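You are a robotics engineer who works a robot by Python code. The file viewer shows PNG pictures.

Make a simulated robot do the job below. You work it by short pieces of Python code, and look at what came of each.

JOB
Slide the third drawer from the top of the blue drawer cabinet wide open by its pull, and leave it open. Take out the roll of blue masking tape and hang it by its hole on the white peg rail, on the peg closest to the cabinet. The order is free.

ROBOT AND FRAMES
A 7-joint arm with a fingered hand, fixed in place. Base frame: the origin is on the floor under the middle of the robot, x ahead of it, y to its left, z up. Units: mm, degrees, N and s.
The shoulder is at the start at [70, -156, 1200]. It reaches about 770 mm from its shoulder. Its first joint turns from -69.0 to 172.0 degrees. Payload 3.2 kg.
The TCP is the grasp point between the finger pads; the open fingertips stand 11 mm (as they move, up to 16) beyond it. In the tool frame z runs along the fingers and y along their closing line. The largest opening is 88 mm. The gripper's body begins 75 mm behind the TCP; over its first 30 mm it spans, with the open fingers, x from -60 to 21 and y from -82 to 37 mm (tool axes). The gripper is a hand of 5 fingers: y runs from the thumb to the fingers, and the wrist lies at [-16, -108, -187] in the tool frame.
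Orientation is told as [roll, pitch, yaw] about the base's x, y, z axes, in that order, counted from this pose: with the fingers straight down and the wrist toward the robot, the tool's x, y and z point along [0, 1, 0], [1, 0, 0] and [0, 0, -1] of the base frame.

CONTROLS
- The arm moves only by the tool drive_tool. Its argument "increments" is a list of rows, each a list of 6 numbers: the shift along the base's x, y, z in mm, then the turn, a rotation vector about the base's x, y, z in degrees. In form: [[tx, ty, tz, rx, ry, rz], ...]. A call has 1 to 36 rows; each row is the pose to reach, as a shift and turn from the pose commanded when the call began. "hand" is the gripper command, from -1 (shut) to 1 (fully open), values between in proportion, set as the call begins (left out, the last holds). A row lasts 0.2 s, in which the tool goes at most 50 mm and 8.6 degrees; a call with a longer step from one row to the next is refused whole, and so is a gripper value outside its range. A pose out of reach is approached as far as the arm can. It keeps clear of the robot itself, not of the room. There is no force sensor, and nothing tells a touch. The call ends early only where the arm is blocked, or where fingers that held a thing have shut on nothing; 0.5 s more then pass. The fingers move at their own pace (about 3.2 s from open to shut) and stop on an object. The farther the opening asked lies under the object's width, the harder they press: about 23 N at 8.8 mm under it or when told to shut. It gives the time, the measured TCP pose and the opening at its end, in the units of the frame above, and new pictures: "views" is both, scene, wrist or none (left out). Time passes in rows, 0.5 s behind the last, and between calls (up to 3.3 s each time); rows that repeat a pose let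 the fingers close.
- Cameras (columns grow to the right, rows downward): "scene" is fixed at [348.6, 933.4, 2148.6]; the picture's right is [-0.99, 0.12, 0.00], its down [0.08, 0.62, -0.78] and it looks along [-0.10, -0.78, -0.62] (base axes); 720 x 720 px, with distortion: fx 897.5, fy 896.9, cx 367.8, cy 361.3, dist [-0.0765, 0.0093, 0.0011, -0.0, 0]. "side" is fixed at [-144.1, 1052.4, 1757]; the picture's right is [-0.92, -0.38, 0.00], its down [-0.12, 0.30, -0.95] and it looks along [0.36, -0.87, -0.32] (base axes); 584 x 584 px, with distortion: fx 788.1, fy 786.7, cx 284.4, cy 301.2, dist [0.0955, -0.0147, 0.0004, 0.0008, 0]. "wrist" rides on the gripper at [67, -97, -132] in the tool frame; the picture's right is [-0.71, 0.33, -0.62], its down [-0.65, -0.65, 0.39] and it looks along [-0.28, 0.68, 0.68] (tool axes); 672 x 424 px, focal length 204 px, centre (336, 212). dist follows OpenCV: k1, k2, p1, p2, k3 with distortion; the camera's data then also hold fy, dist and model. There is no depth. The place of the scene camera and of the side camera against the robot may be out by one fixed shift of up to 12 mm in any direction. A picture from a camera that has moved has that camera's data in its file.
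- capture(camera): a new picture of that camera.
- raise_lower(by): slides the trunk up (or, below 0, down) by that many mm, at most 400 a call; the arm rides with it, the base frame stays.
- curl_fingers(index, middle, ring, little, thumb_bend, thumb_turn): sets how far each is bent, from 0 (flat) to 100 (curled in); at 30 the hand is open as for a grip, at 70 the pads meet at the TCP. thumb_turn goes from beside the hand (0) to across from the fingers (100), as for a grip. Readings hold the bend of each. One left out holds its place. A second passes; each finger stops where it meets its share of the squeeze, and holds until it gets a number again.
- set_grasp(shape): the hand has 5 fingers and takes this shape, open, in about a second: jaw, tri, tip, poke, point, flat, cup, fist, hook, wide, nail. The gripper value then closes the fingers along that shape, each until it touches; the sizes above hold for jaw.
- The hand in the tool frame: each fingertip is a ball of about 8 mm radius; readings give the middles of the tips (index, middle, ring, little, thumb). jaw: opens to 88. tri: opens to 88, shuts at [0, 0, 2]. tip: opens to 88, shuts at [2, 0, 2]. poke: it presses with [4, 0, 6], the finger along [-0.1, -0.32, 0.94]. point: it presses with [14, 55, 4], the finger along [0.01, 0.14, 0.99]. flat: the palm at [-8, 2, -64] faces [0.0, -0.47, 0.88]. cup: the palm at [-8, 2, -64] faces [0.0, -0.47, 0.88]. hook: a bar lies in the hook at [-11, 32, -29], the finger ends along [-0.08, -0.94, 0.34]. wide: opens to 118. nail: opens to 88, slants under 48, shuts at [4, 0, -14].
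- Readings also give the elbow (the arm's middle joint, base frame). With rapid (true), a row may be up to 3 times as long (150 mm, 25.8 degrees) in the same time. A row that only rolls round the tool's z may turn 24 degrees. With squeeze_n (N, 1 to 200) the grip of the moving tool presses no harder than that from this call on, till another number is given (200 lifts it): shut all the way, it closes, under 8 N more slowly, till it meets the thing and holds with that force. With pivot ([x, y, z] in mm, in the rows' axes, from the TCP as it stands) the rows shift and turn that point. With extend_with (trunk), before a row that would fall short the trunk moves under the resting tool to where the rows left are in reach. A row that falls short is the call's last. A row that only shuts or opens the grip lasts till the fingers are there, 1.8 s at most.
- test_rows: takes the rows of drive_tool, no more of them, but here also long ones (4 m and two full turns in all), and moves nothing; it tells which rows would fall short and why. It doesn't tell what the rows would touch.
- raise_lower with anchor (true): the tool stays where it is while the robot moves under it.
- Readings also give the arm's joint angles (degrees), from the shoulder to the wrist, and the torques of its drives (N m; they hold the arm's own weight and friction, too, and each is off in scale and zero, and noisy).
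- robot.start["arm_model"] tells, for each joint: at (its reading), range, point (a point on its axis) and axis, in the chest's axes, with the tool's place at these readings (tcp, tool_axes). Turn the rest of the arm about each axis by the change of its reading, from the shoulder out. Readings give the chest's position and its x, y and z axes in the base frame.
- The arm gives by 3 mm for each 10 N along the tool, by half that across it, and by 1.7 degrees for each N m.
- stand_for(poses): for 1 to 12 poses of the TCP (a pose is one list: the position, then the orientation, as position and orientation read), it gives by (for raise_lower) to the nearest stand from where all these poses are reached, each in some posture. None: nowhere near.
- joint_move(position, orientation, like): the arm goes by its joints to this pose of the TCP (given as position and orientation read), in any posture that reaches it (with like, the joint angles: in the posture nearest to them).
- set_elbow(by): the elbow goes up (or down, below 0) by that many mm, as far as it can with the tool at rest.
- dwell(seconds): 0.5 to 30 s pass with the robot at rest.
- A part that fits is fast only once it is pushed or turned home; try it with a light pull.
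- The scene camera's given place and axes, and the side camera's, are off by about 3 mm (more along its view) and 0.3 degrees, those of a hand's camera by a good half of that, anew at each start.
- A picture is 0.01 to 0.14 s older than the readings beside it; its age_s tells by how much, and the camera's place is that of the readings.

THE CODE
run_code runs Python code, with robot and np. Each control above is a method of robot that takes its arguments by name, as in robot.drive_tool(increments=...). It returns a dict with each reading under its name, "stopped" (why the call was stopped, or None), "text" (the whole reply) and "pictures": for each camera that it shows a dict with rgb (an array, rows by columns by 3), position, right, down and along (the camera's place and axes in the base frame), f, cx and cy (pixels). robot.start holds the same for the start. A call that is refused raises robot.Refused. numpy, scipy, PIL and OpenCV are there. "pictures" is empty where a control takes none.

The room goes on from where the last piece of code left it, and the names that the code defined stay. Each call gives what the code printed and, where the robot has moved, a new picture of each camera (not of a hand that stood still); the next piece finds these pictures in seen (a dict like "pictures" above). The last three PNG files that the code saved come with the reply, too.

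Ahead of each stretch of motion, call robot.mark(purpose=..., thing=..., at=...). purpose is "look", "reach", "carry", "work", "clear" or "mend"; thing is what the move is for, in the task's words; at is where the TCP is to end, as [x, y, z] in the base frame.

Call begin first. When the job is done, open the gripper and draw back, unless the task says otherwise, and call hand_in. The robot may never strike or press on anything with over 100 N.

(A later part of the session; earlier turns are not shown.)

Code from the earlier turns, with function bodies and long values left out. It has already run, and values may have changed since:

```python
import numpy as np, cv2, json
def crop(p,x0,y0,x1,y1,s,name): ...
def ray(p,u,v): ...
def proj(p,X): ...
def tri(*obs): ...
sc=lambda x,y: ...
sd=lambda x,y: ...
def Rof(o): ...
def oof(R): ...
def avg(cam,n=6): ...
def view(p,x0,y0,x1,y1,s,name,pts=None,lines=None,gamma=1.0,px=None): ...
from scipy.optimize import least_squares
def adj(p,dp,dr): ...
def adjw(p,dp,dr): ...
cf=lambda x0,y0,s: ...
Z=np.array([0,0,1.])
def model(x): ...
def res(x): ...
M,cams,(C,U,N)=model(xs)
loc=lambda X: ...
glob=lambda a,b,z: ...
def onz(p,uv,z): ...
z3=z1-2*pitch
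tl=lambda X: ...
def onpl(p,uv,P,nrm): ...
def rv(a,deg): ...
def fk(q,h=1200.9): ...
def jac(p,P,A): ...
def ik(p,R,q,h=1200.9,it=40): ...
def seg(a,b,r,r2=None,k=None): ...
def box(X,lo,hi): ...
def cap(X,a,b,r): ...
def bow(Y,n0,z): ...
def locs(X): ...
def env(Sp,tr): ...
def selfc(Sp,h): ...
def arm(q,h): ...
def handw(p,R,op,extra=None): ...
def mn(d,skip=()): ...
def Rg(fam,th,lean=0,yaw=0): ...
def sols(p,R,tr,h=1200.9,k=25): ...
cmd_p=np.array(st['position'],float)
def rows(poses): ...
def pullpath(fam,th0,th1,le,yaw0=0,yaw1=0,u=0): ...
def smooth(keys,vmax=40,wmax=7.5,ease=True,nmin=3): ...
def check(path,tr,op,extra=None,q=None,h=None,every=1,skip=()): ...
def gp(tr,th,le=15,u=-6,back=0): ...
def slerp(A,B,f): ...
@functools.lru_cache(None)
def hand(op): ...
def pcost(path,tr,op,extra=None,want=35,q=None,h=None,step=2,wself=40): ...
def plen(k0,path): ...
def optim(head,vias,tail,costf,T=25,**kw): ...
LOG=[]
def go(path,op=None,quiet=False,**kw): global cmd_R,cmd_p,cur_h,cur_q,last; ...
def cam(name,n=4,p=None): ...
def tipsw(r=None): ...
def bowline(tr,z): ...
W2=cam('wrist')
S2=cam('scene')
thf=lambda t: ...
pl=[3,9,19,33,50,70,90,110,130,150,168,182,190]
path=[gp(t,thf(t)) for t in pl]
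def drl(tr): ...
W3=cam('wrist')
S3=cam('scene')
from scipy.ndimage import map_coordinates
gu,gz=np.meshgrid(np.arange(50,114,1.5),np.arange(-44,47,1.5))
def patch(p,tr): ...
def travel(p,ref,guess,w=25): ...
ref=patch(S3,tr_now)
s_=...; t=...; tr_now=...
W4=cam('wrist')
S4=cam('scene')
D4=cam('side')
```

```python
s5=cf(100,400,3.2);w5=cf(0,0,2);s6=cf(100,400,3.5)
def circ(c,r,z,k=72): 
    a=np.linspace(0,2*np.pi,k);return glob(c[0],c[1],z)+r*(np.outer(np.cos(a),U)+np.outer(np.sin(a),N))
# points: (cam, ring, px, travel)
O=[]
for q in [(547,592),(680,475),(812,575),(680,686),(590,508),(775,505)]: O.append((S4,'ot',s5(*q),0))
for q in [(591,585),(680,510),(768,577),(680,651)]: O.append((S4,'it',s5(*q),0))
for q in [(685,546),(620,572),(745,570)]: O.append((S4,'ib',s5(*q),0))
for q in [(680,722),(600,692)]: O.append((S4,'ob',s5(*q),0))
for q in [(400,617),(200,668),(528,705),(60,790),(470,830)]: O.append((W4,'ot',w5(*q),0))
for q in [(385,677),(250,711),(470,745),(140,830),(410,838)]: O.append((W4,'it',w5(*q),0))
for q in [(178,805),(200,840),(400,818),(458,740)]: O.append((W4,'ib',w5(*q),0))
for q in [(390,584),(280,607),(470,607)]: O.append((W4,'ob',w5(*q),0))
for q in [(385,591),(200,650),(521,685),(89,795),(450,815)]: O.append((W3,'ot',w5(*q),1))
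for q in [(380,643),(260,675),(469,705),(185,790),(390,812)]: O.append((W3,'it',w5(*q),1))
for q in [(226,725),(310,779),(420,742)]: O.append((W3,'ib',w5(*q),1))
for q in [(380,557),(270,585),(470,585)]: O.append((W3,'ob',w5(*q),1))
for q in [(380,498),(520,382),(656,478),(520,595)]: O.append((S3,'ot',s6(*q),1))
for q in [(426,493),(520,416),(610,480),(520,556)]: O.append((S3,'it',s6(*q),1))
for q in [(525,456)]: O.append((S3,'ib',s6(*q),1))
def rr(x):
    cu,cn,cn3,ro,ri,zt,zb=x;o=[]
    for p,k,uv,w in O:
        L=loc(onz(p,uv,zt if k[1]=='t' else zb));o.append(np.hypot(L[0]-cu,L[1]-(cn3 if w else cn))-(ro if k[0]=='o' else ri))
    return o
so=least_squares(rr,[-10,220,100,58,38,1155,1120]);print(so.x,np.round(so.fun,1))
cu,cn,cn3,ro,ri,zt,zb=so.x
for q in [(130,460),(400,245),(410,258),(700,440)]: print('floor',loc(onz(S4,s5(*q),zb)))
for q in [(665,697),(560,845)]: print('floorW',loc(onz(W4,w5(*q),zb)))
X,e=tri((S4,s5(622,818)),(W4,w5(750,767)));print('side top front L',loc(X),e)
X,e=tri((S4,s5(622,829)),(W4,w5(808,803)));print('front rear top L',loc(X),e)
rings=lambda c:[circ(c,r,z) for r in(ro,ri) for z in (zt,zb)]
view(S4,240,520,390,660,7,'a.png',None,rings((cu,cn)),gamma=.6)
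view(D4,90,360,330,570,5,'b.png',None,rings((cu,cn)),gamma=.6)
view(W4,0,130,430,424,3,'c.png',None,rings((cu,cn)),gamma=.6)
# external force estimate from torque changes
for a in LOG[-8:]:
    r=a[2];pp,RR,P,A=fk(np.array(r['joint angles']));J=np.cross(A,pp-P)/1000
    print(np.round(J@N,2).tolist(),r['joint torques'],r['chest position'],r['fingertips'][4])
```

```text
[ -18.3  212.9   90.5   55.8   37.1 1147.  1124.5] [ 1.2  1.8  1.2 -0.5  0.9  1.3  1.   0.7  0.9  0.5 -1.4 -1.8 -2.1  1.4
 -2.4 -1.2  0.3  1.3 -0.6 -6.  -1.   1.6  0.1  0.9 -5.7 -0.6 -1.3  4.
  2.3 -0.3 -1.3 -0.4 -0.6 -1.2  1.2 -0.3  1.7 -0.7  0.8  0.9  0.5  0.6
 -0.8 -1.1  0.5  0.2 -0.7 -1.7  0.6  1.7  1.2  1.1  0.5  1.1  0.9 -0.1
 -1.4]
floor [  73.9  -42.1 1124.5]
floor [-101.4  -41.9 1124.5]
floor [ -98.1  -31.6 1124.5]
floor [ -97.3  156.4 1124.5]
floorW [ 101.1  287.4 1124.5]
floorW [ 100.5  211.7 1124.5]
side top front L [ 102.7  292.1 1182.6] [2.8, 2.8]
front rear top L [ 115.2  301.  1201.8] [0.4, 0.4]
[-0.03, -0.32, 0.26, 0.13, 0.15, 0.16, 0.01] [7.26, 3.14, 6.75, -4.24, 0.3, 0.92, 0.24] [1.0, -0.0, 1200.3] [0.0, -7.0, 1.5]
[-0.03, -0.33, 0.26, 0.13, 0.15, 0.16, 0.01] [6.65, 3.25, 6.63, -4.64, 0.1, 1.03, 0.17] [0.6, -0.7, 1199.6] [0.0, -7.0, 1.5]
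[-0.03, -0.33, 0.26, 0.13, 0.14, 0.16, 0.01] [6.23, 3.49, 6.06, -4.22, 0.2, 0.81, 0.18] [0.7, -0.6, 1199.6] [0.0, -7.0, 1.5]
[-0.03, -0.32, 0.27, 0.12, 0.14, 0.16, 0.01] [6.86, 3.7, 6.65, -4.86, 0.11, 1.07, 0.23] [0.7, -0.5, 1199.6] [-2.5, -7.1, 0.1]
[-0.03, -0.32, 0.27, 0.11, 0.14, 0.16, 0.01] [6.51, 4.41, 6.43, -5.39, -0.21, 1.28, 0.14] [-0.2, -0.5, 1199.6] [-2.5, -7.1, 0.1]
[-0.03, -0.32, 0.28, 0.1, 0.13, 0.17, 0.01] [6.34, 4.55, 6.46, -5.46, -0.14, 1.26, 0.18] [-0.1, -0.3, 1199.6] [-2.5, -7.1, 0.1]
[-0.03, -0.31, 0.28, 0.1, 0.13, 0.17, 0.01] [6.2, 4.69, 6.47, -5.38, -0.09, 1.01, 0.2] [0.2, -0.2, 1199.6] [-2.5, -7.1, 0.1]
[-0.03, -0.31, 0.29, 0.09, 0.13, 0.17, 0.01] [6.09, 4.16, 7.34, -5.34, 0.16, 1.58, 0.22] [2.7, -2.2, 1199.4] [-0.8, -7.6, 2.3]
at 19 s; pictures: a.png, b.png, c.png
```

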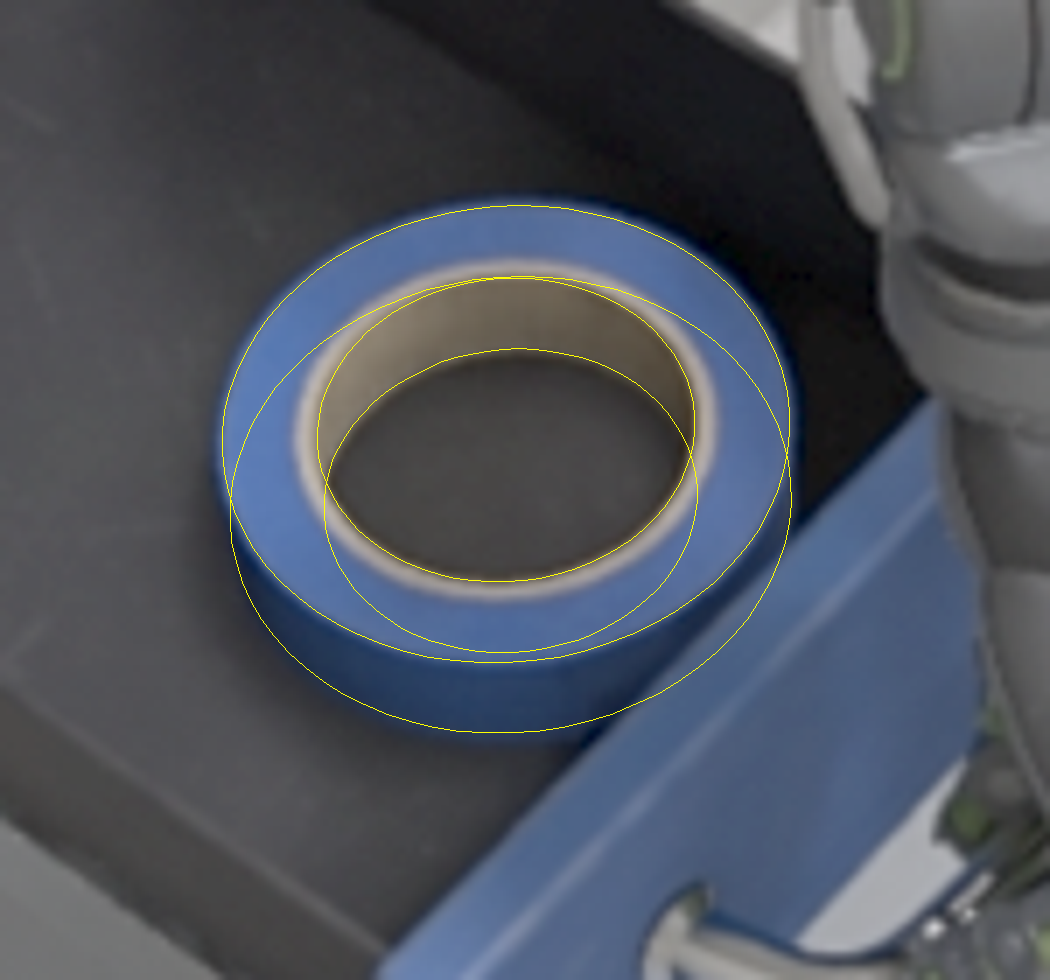

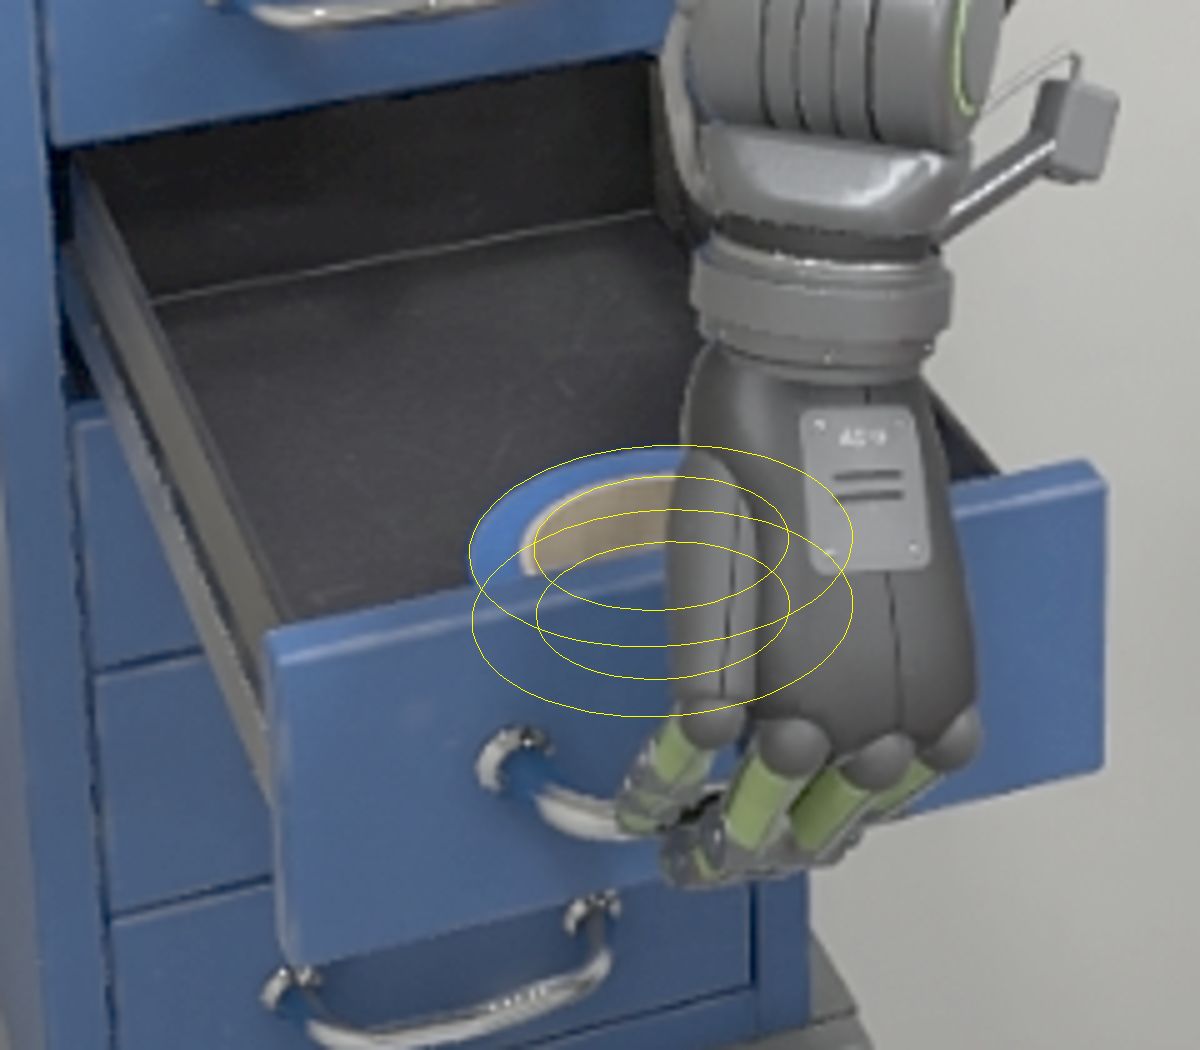

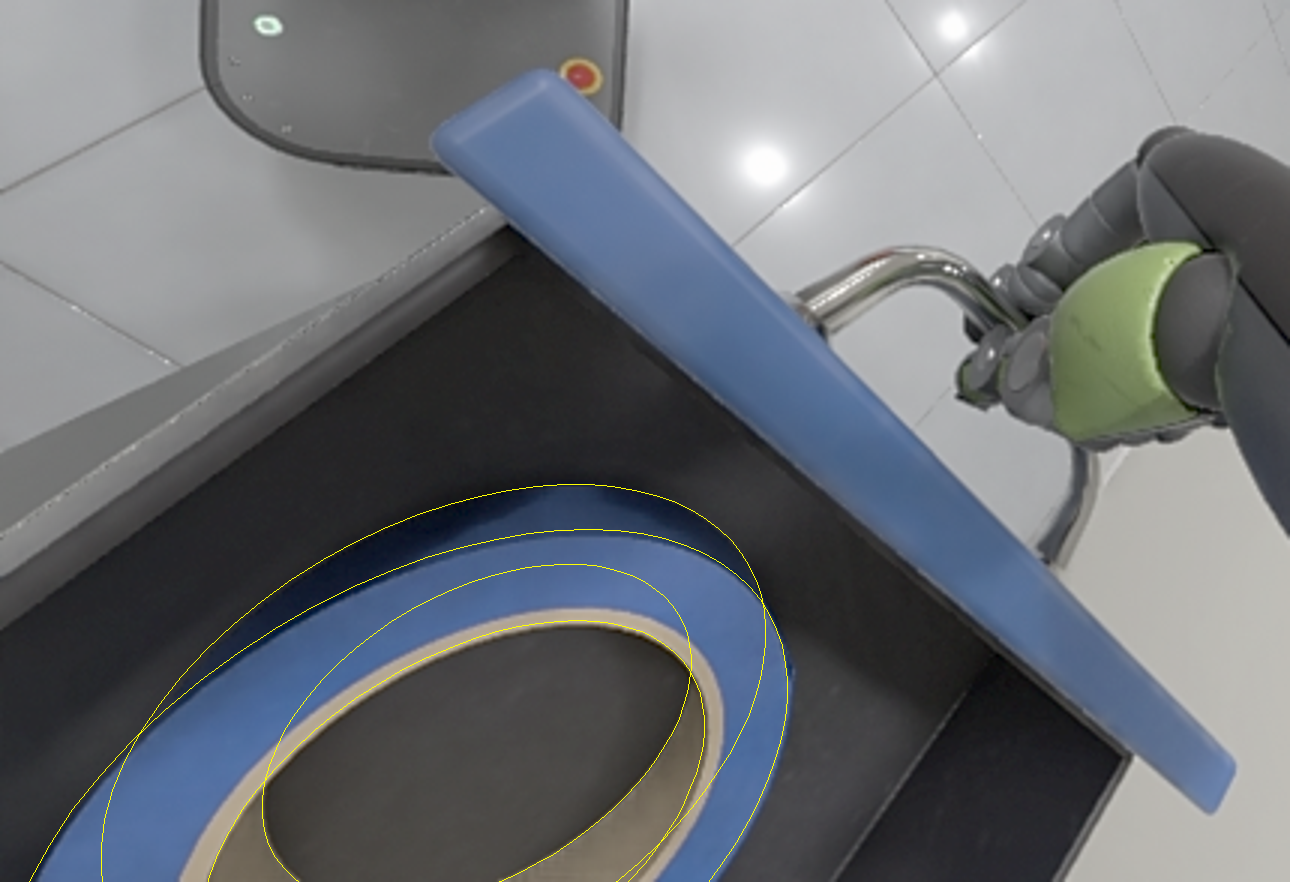

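```python
t=323
r=go([gp(t,25)])
Sx=cam('scene');print(travel(Sx,ref,tr_now),travel(S4,ref,tr_now))
```

```text
clock: 20.0
position: [246.1, 257.7, 1149.6]
orientation: [-14.7, 25.3, 135.4]
grip_width: 0.1
shape: jaw
bend: [71.0, 71.0, 70.0, 73.0, 69.0, 100.0]
fingertips: [[6.4, 6.3, -0.3], [-11.0, 4.4, 3.3], [-27.9, 7.2, 0.1], [-44.3, 3.2, -12.7], [-0.9, -9.3, 1.4]]
joint angles: [128.4, -12.2, 94.7, 84.4, -54.3, -72.8, -44.6]
joint torques: [5.61, 1.65, 9.25, -4.75, 1.15, 3.24, 0.28]
elbow: [254.9, -78.2, 1349.9]
joints allow a turn about the tool's z of: [70.0, -10.0]
trunk travel left (down, up): [-826.0, 14.0]
chest position: [3.6, -4.3, 1200.4]
chest axes: [[1.0, -0.0005, -0.0033], [0.0005, 1.0, 0.0037], [0.0033, -0.0037, 1.0]]
stopped None err(u,n,z) [ 2.  -7.8 -2. ] [-0.4 -0.   0.1] grip 0.1
(np.float64(316.5), np.float64(0.86)) (np.float64(316.5), np.float64(0.86))
at 20 s; pictures: scene, wrist, side
```

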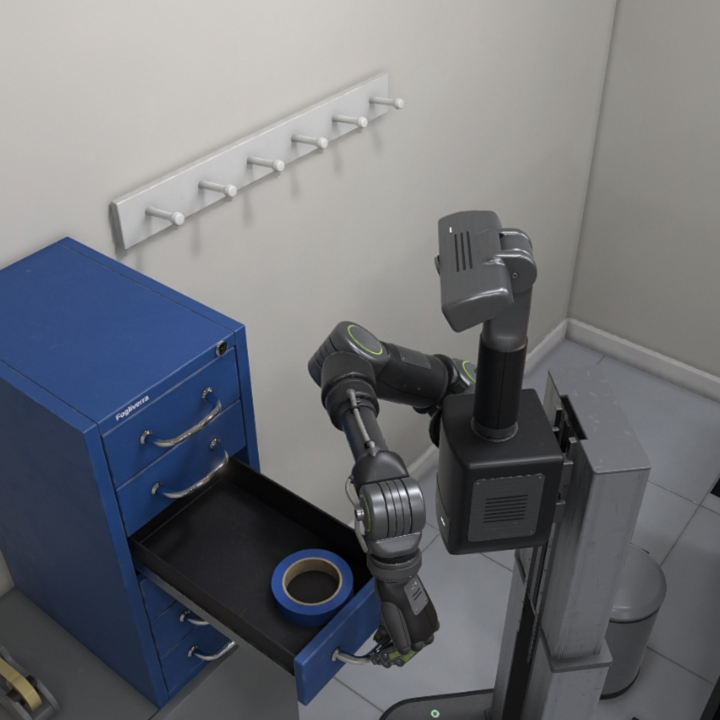

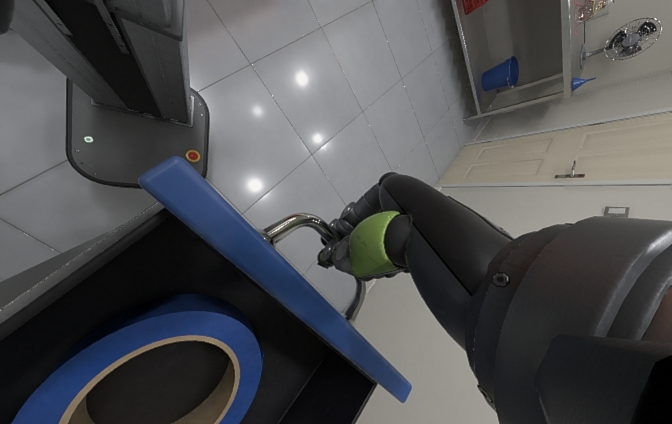

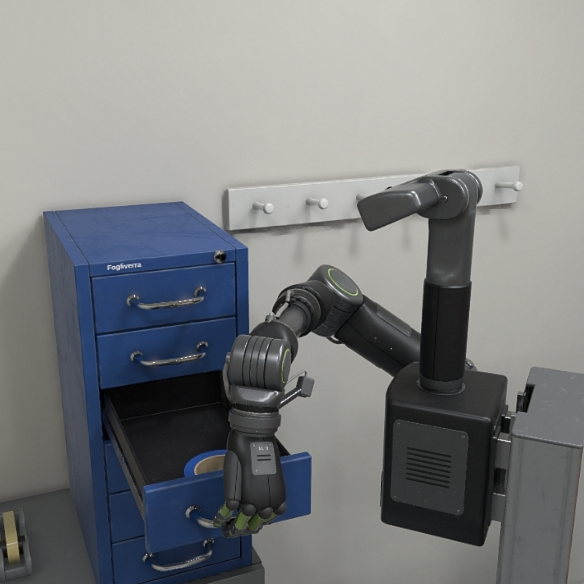

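```python
TR=317;ZF=1123;ZS=1183
rel=[gp(318,25),gp(316,25)]
Rt=np.c_[N,U,-Z]
RM=47.3
gt=glob(cu+RM,cn+1,1139.5)
R25=gp(316,25)[1]
keys=[gp(316,25),gp(316,25,back=40),(glob(-15,352,1238),slerp(R25,Rt,.2)),(glob(5,275,1247),slerp(R25,Rt,.62)),(gt+Z*55,Rt)]
path=smooth(keys,vmax=25,wmax=8)
q=check(path,TR,np.minimum(48,28+np.maximum(0,np.arange(len(path))-3)*5))
q=check([(gt+Z*d,Rt) for d in (30,0)],TR,48,q=q)
print(robot.test_rows(increments=rows(rel+path+[(gt,Rt)]))['text'])
a=np.linspace(0,2*np.pi,24,endpoint=False)
ROLL=np.c_[RM*np.sin(a),-RM+RM*np.cos(a),np.full(24,4),np.full(24,15)]
Rp=np.c_[-Z,U,-N]
pp_=glob(-300+57,-275,1400)
keys=[(gt,Rt),(gt+Z*75-U*8,Rt),(glob(-150,125,1290),slerp(Rt,Rp,.15)),(glob(-262,-40,1350),slerp(Rt,Rp,.5)),(pp_,Rp)]
p2=smooth(keys,vmax=40,wmax=7)
q=check(p2,TR,19,ROLL,q=q)
print(robot.test_rows(increments=rows(path[::3]+[(gt,Rt)]+p2[::2]+[(glob(-253,-355,1371),Rp)]))['text'])
```

```text
0 [  -7.  359. 1159.] [129. -12.  96.  85. -54. -73. -44.] 0 hand ('pull3', 8) arm ('cab', 94) self 37
1 [ -12.  368. 1176.] [131. -13.  98.  83. -53. -75. -44.] 0 hand ('pull3', 13) arm ('cab', 100) self 35
2 [ -16.  370. 1199.] [133. -12. 100.  81. -51. -77. -42.] 0 hand ('front', 21) arm ('cab', 106) self 36
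3 [ -17.  364. 1220.] [135. -10. 101.  80. -50. -77. -36.] 0 hand ('front', 21) arm ('cab', 108) self 39
4 [ -15.  354. 1235.] [136.  -7. 100.  81. -50. -77. -30.] 0 hand ('front', 27) arm ('cab', 110) self 43
5 [ -13.  343. 1247.] [137.  -4.  99.  82. -49. -76. -24.] 0 hand ('front', 36) arm ('cab', 110) self 47
6 [ -10.  329. 1255.] [138.  -1.  98.  83. -49. -74. -18.] 0 hand ('front', 40) arm ('cab', 109) self 51
7 [  -7.  314. 1258.] [139.   2.  96.  85. -50. -73. -12.] 0 hand ('front', 36) arm ('cab', 108) self 56
8 [  -2.  298. 1256.] [139.   5.  94.  87. -51. -70.  -6.] 0 hand ('front', 33) arm ('cab', 107) self 60
9 [   3.  282. 1251.] [140.   8.  91.  90. -52. -67.   1.] 0 hand ('front', 27) arm ('cab', 104) self 65
10 [   8.  267. 1242.] [140.  11.  88.  93. -53. -64.   8.] 0 hand ('front', 22) arm ('cab', 102) self 68
11 [  13.  253. 1232.] [141.  13.  85.  96. -55. -61.  15.] 0 hand ('front', 24) arm ('cab', 99) self 71
12 [  18.  241. 1221.] [143.  14.  82.  99. -57. -58.  23.] 0 hand ('front', 34) arm ('cab', 98) self 73
13 [  23.  228. 1209.] [144.  15.  78. 101. -59. -55.  31.] 0 hand ('dr', 41) arm ('cab', 98) self 74
14 [  27.  219. 1200.] [145.  15.  76. 103. -60. -53.  38.] 0 hand ('dr', 35) arm ('cab', 99) self 74
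15 [  29.  214. 1194.] [146.  15.  74. 103. -61. -52.  41.] 0 hand ('dr', 32) arm ('cab', 99) self 74
0 [  29.  214. 1170.] [145.  15.  72. 107. -64. -48.  44.] 0 hand ('dr', 31) arm ('cab', 97) self 74
1 [  29.  214. 1140.] [145.  13.  69. 110. -67. -44.  48.] 0 hand ('dr', 1) arm ('cab', 95) self 72
every row is in reach
fingertips at the last pose, as now bent (base frame): [[368.0, 192.0, 1139.0], [378.0, 179.0, 1136.0], [393.0, 170.0, 1139.0], [401.0, 155.0, 1152.0], [362.0, 177.0, 1137.0]]
0 [  29.  215. 1155.] [145.  14.  70. 108. -65. -46.  46.] 0 hand ('dr', 13) arm ('cab', 96) self 73
1 [  28.  215. 1187.] [146.  15.  73. 105. -62. -51.  42.] 0 hand ('dr', 20) arm ('cab', 99) self 74
2 [  16.  212. 1224.] [147.  18.  77. 102. -58. -56.  39.] 0 hand ('front', 27) arm ('cab', 108) self 78
3 [ -10.  202. 1250.] [150.  23.  79. 104. -56. -61.  36.] 0 hand ('dr', 48) arm ('cab', 121) self 70
4 [ -43.  188. 1265.] [153.  29.  80. 108. -55. -65.  34.] 0 hand ('dr', 61) arm ('cab', 132) self 66
5 [ -77.  170. 1275.] [156.  36.  81. 113. -54. -69.  32.] 0 hand ('dr', 68) arm ('cab', 134) self 50
6 [-111.  151. 1282.] [159.  44.  81. 117. -54. -74.  30.] 0 hand ('dr', 75) arm ('cab', 138) self 33
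7 [-143.  130. 1288.] [161.  50.  81. 121. -55. -78.  26.] 0 hand ('cab', 78) arm ('cab', 149) self 19
8 [-173.  106. 1296.] [163.  57.  82. 123. -56. -84.  21.] 0 hand ('cab', 60) arm ('cab', 163) self 6
9 [-200.   79. 1306.] [165.  62.  82. 124. -58. -89.  15.] 0 hand ('cab', 51) arm ('cab', 180) self -1
10 [-223.   49. 1318.] [167.  67.  82. 124. -62. -93.   8.] 0 hand ('cab', 59) arm ('cab', 196) self 6
11 [-242.   17. 1330.] [168.  71.  82. 124. -67. -96.   1.] 0 hand ('cab', 73) arm ('cab', 209) self 22
12 [-256.  -17. 1342.] [168.  75.  81. 123. -73. -97.  -8.] 0 hand ('cab', 81) arm ('cab', 219) self 41
13 [-264.  -52. 1354.] [168.  78.  81. 123. -80. -96. -16.] 0 hand ('cab', 87) arm ('cab', 218) self 60
14 [-268.  -88. 1363.] [167.  81.  79. 123. -87. -93. -24.] 0 hand ('cab', 91) arm ('cab', 211) self 80
15 [-268. -123. 1372.] [165.  83.  78. 122. -95. -88. -31.] 0 hand ('cab', 91) arm ('cab', 201) self 102
16 [-265. -159. 1380.] [ 163.   85.   76.  121. -102.  -81.  -37.] 0 hand ('cab', 88) arm ('cab', 191) self 127
17 [-260. -195. 1386.] [ 160.   87.   73.  120. -109.  -73.  -42.] 0 hand ('cab', 83) arm ('cab', 182) self 135
18 [-253. -231. 1393.] [ 158.   88.   71.  117. -116.  -64.  -46.] 0 hand ('pegs', 59) arm ('cab', 173) self 135
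19 [-246. -260. 1398.] [ 155.   87.   68.  114. -121.  -56.  -48.] 0 hand ('pegs', 39) arm ('cab', 166) self 135
20 [-243. -275. 1400.] [ 154.   87.   67.  112. -123.  -51.  -49.] 0 hand ('pegs', 29) arm ('cab', 163) self 135
every row is in reach
fingertips at the last pose, as now bent (base frame): [[577.0, -413.0, 1365.0], [577.0, -416.0, 1382.0], [578.0, -411.0, 1399.0], [565.0, -406.0, 1415.0], [567.0, -425.0, 1372.0]]
at 20 s; pictures: scene, wrist, side
```

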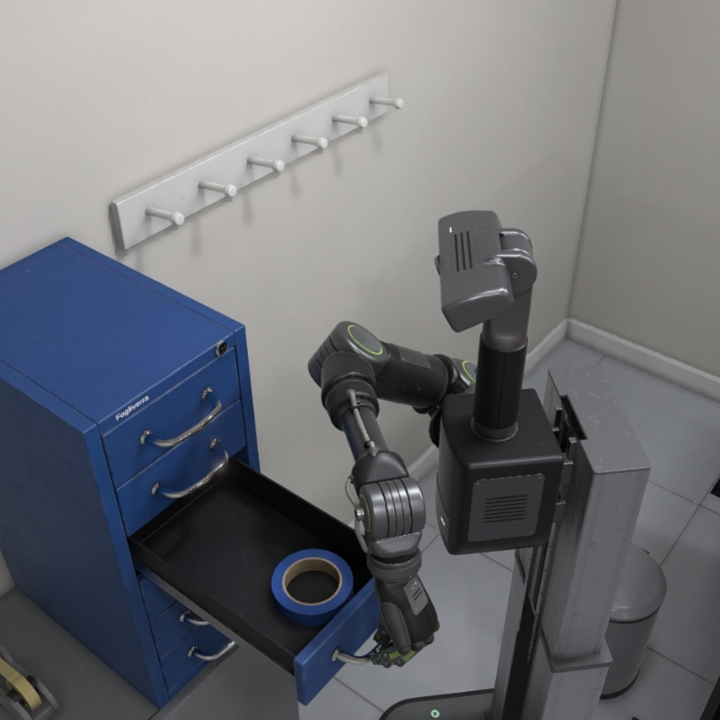

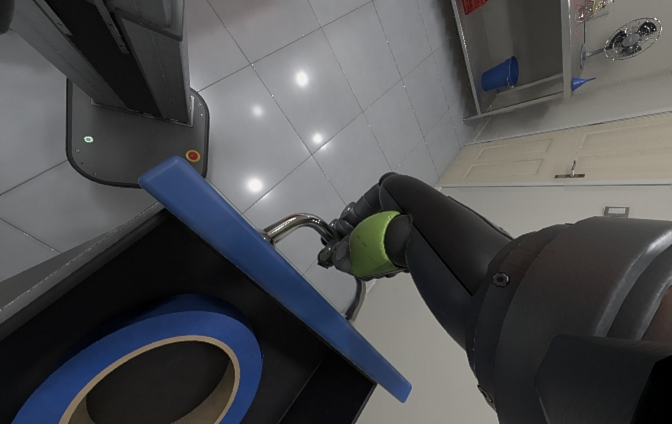

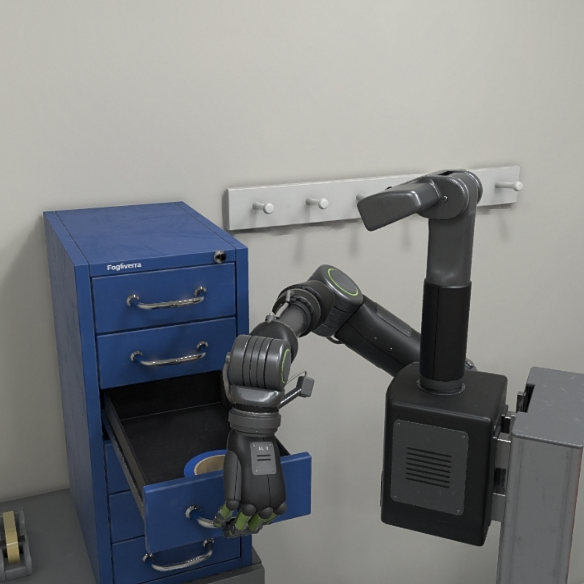

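```python
robot.mark(purpose='clear',thing='pull of the third drawer from the top',at=gp(316,25)[0].tolist())
r=go([gp(319,25),gp(317,25),gp(316,25)],28,quiet=True)
print(r['fingertips'])
if r['grip_width']>18 and not r['stopped']:
    robot.mark(purpose='reach',thing='roll of blue masking tape',at=gt.tolist())
    go(path,46)
W5=cam('wrist');S5=cam('scene');D5=cam('side')
print(travel(S5,ref,tr_now))
view(W5,160,120,520,424,3.5,'a.png',tipsw(),rings((cu,cn)),gamma=.7)
view(S5,220,480,400,680,6,'b.png',tipsw(),rings((cu,cn)),gamma=.6)
view(D5,120,350,320,550,5,'c.png',tipsw(),rings((cu,cn)),gamma=.6)
```

```text
stopped None err(u,n,z) [4.6 3.1 0.8] [ 0.1 -0.1  0.1] grip 23.2
[[7.0, 19.3, 3.1], [-11.0, 21.0, 2.1], [-28.2, 20.4, 1.1], [-43.9, 17.2, -10.8], [-0.4, -23.7, 1.7]]
clock: 25.0
position: [366.2, 183.2, 1196.2]
orientation: [0.1, 0.0, 45.2]
grip_width: 44.6
shape: jaw
bend: [49.0, 49.0, 49.0, 51.0, 51.0, 100.0]
fingertips: [[8.3, 29.8, 2.3], [-10.1, 30.5, 3.9], [-26.9, 29.9, 0.8], [-43.7, 30.0, -13.4], [-0.4, -31.4, 1.4]]
joint angles: [144.5, 15.5, 75.6, 103.6, -62.1, -53.1, 41.8]
joint torques: [6.34, 2.55, 3.81, -5.26, -0.42, 0.52, 0.08]
elbow: [218.9, -194.8, 1395.9]
joints allow a turn about the tool's z of: [70.0, -110.0]
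trunk travel left (down, up): [-826.0, 14.0]
chest position: [0.1, -0.8, 1199.6]
chest axes: [[1.0, 0.0, -0.0004], [0.0, 1.0, 0.0003], [0.0004, -0.0003, 1.0]]
stopped None err(u,n,z) [0.6 1.7 1.7] [0.1 0.1 0. ] grip 44.6
(np.float64(316.5), np.float64(0.82))
at 25 s; pictures: scene, wrist, side, a.png, b.png, c.png
```

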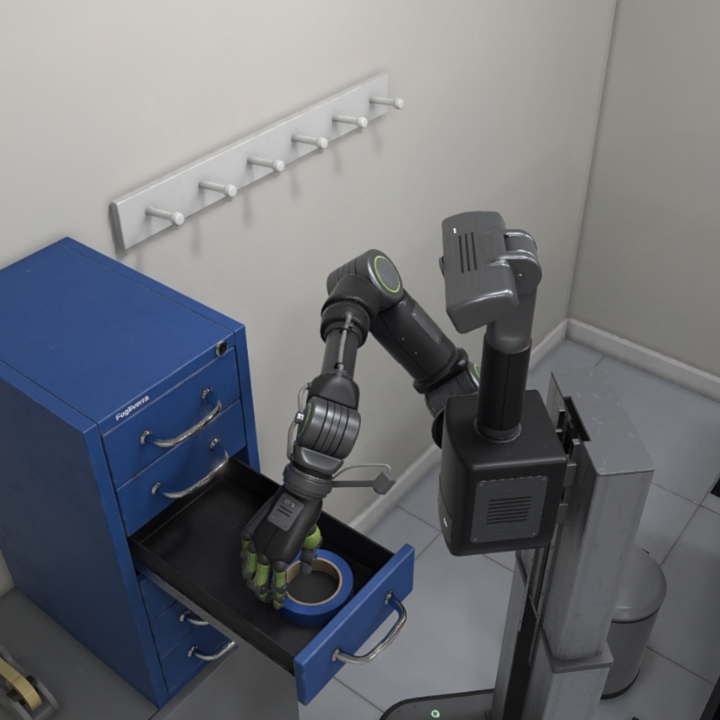

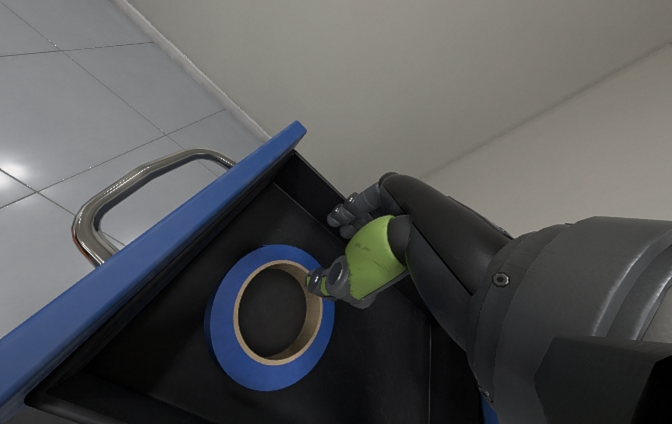

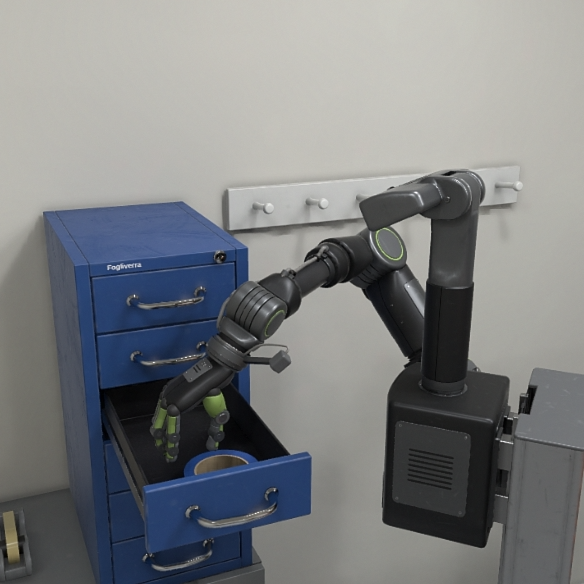

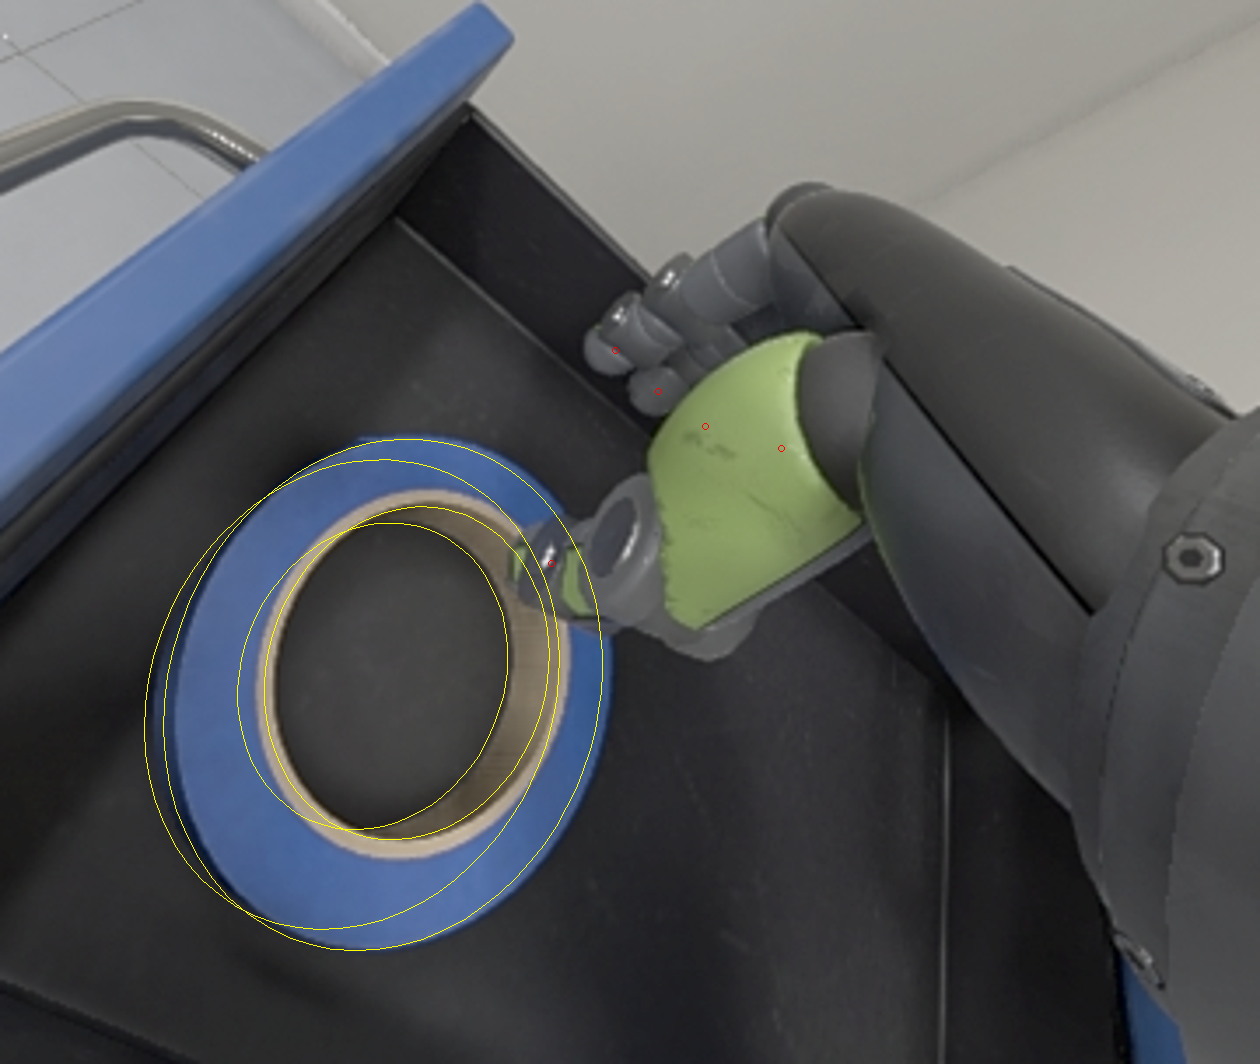

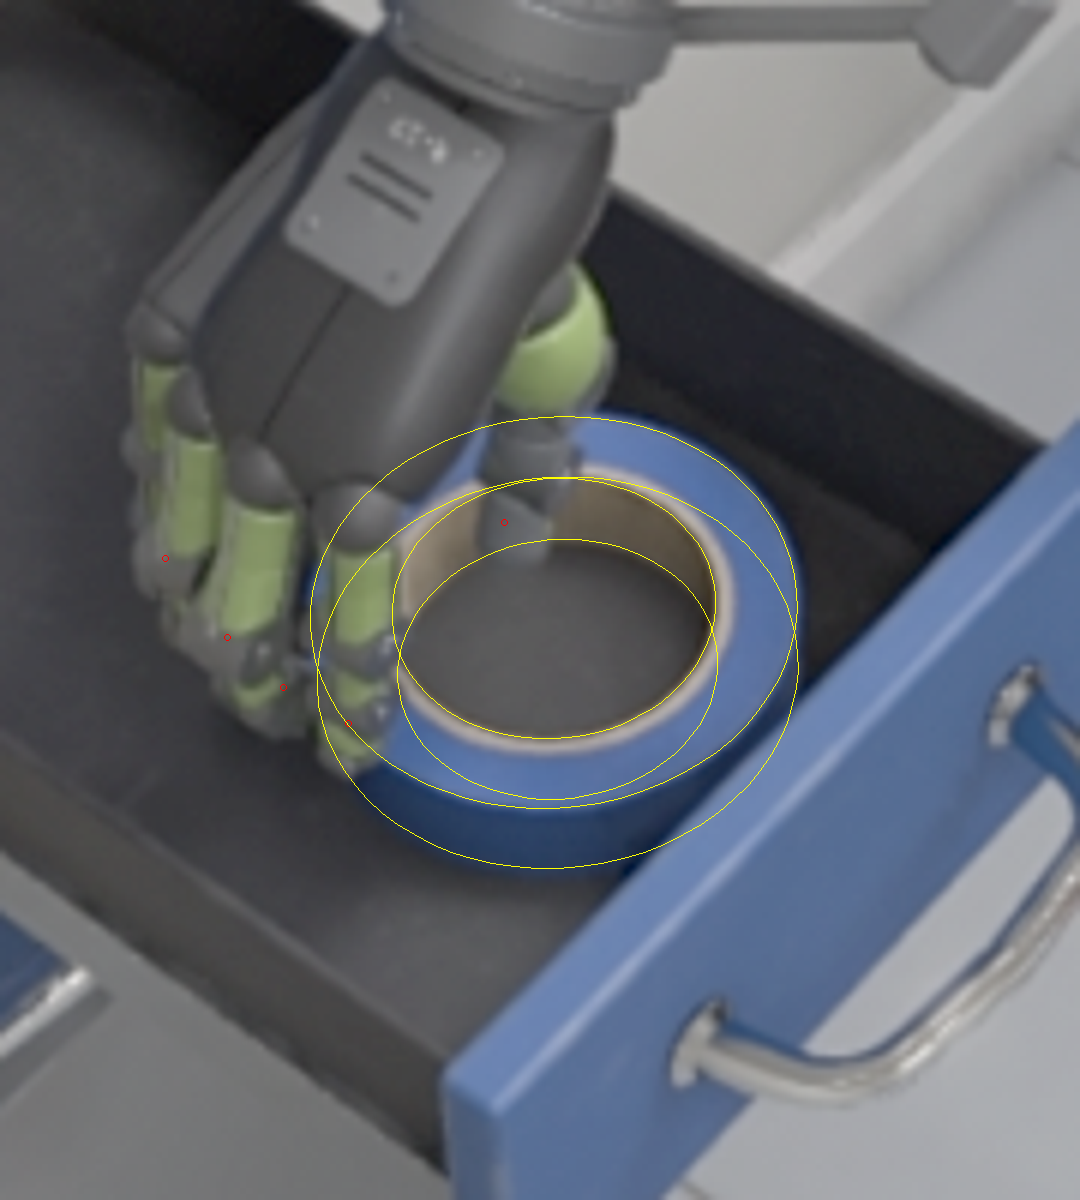

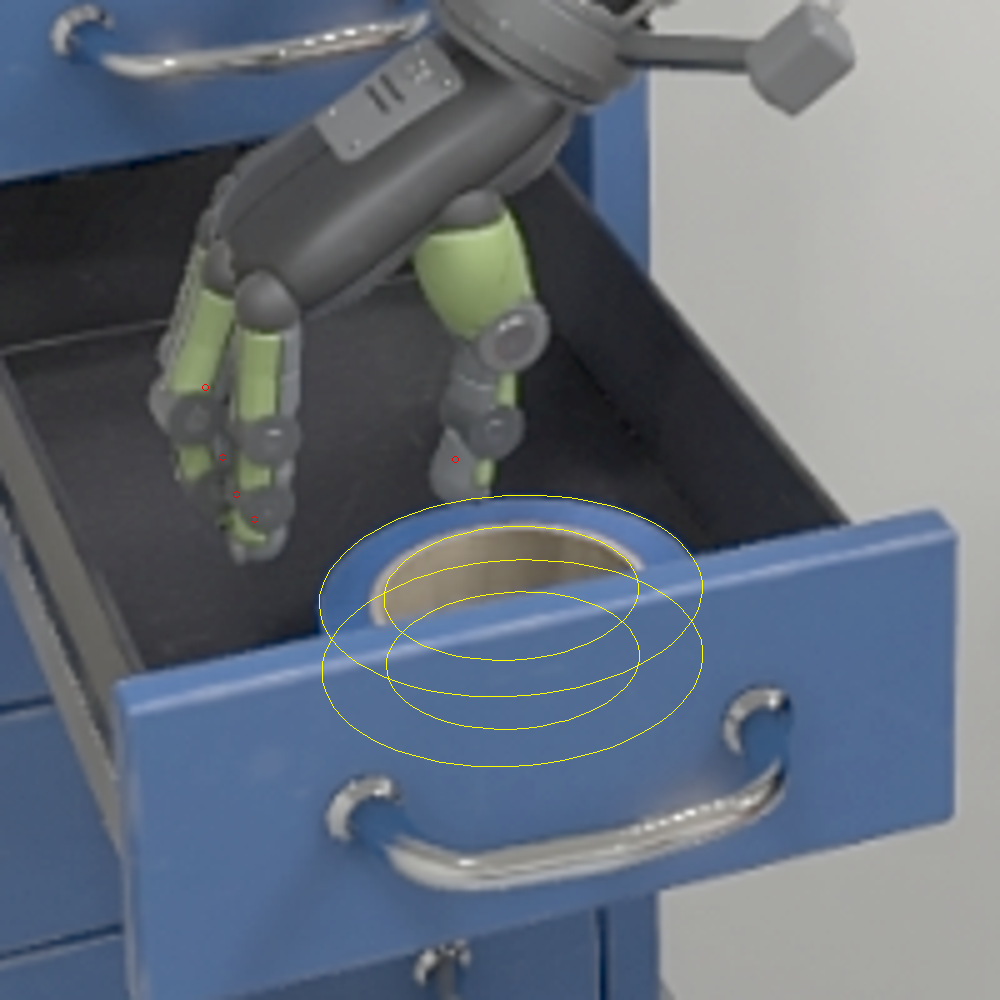

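```python
gt=glob(29.5,212,1139)
robot.mark(purpose='reach',thing='roll of blue masking tape',at=gt.tolist())
r=go([(gt+Z*d,Rt) for d in (42,22,8,2,0)],quiet=True)
print(r['joint torques'])
r=go([(gt,Rt)],0)
W6=cam('wrist');S6=cam('scene');D6=cam('side')
print(locs(tipsw()))
view(W6,200,140,480,424,4,'a.png',tipsw(),rings((cu,cn)),gamma=.7)
view(S6,220,500,400,680,6,'b.png',tipsw(),rings((cu,cn)),gamma=.6)
```

```text
stopped None err(u,n,z) [0.4 1.2 0. ] [-0.   0.1  0.1] grip 44.6
[6.42, 3.23, 3.81, -5.08, -0.42, 0.5, 0.1]
clock: 29.7
position: [368.3, 181.6, 1139.2]
orientation: [0.1, 0.0, 45.3]
grip_width: 9.5
shape: jaw
bend: [67.0, 65.0, 70.0, 71.0, 64.0, 100.0]
fingertips: [[8.2, 11.8, 2.5], [-9.9, 11.5, 4.6], [-27.3, 6.9, 0.8], [-42.9, 6.1, -11.6], [-1.0, -15.2, 1.9]]
joint angles: [143.0, 14.3, 69.9, 109.9, -69.2, -44.8, 48.2]
joint torques: [6.2, 3.14, 3.9, -5.39, -0.3, 0.37, 0.02]
elbow: [227.2, -191.1, 1391.3]
joints allow a turn about the tool's z of: [70.0, -120.0]
trunk travel left (down, up): [-826.0, 14.0]
chest position: [0.1, -0.8, 1199.5]
chest axes: [[1.0, 0.0, -0.0005], [0.0, 1.0, 0.0004], [0.0005, -0.0004, 1.0]]
stopped None err(u,n,z) [0.5 1.  0.2] [0.1 0.1 0.1] grip 9.5
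[[  41.7  221.3 1136.7]
 [  41.5  203.2 1134.6]
 [  36.9  185.7 1138.4]
 [  36.2  170.1 1150.7]
 [  14.8  212.  1137.3]]
at 30 s; pictures: scene, wrist, side, a.png, b.png
```

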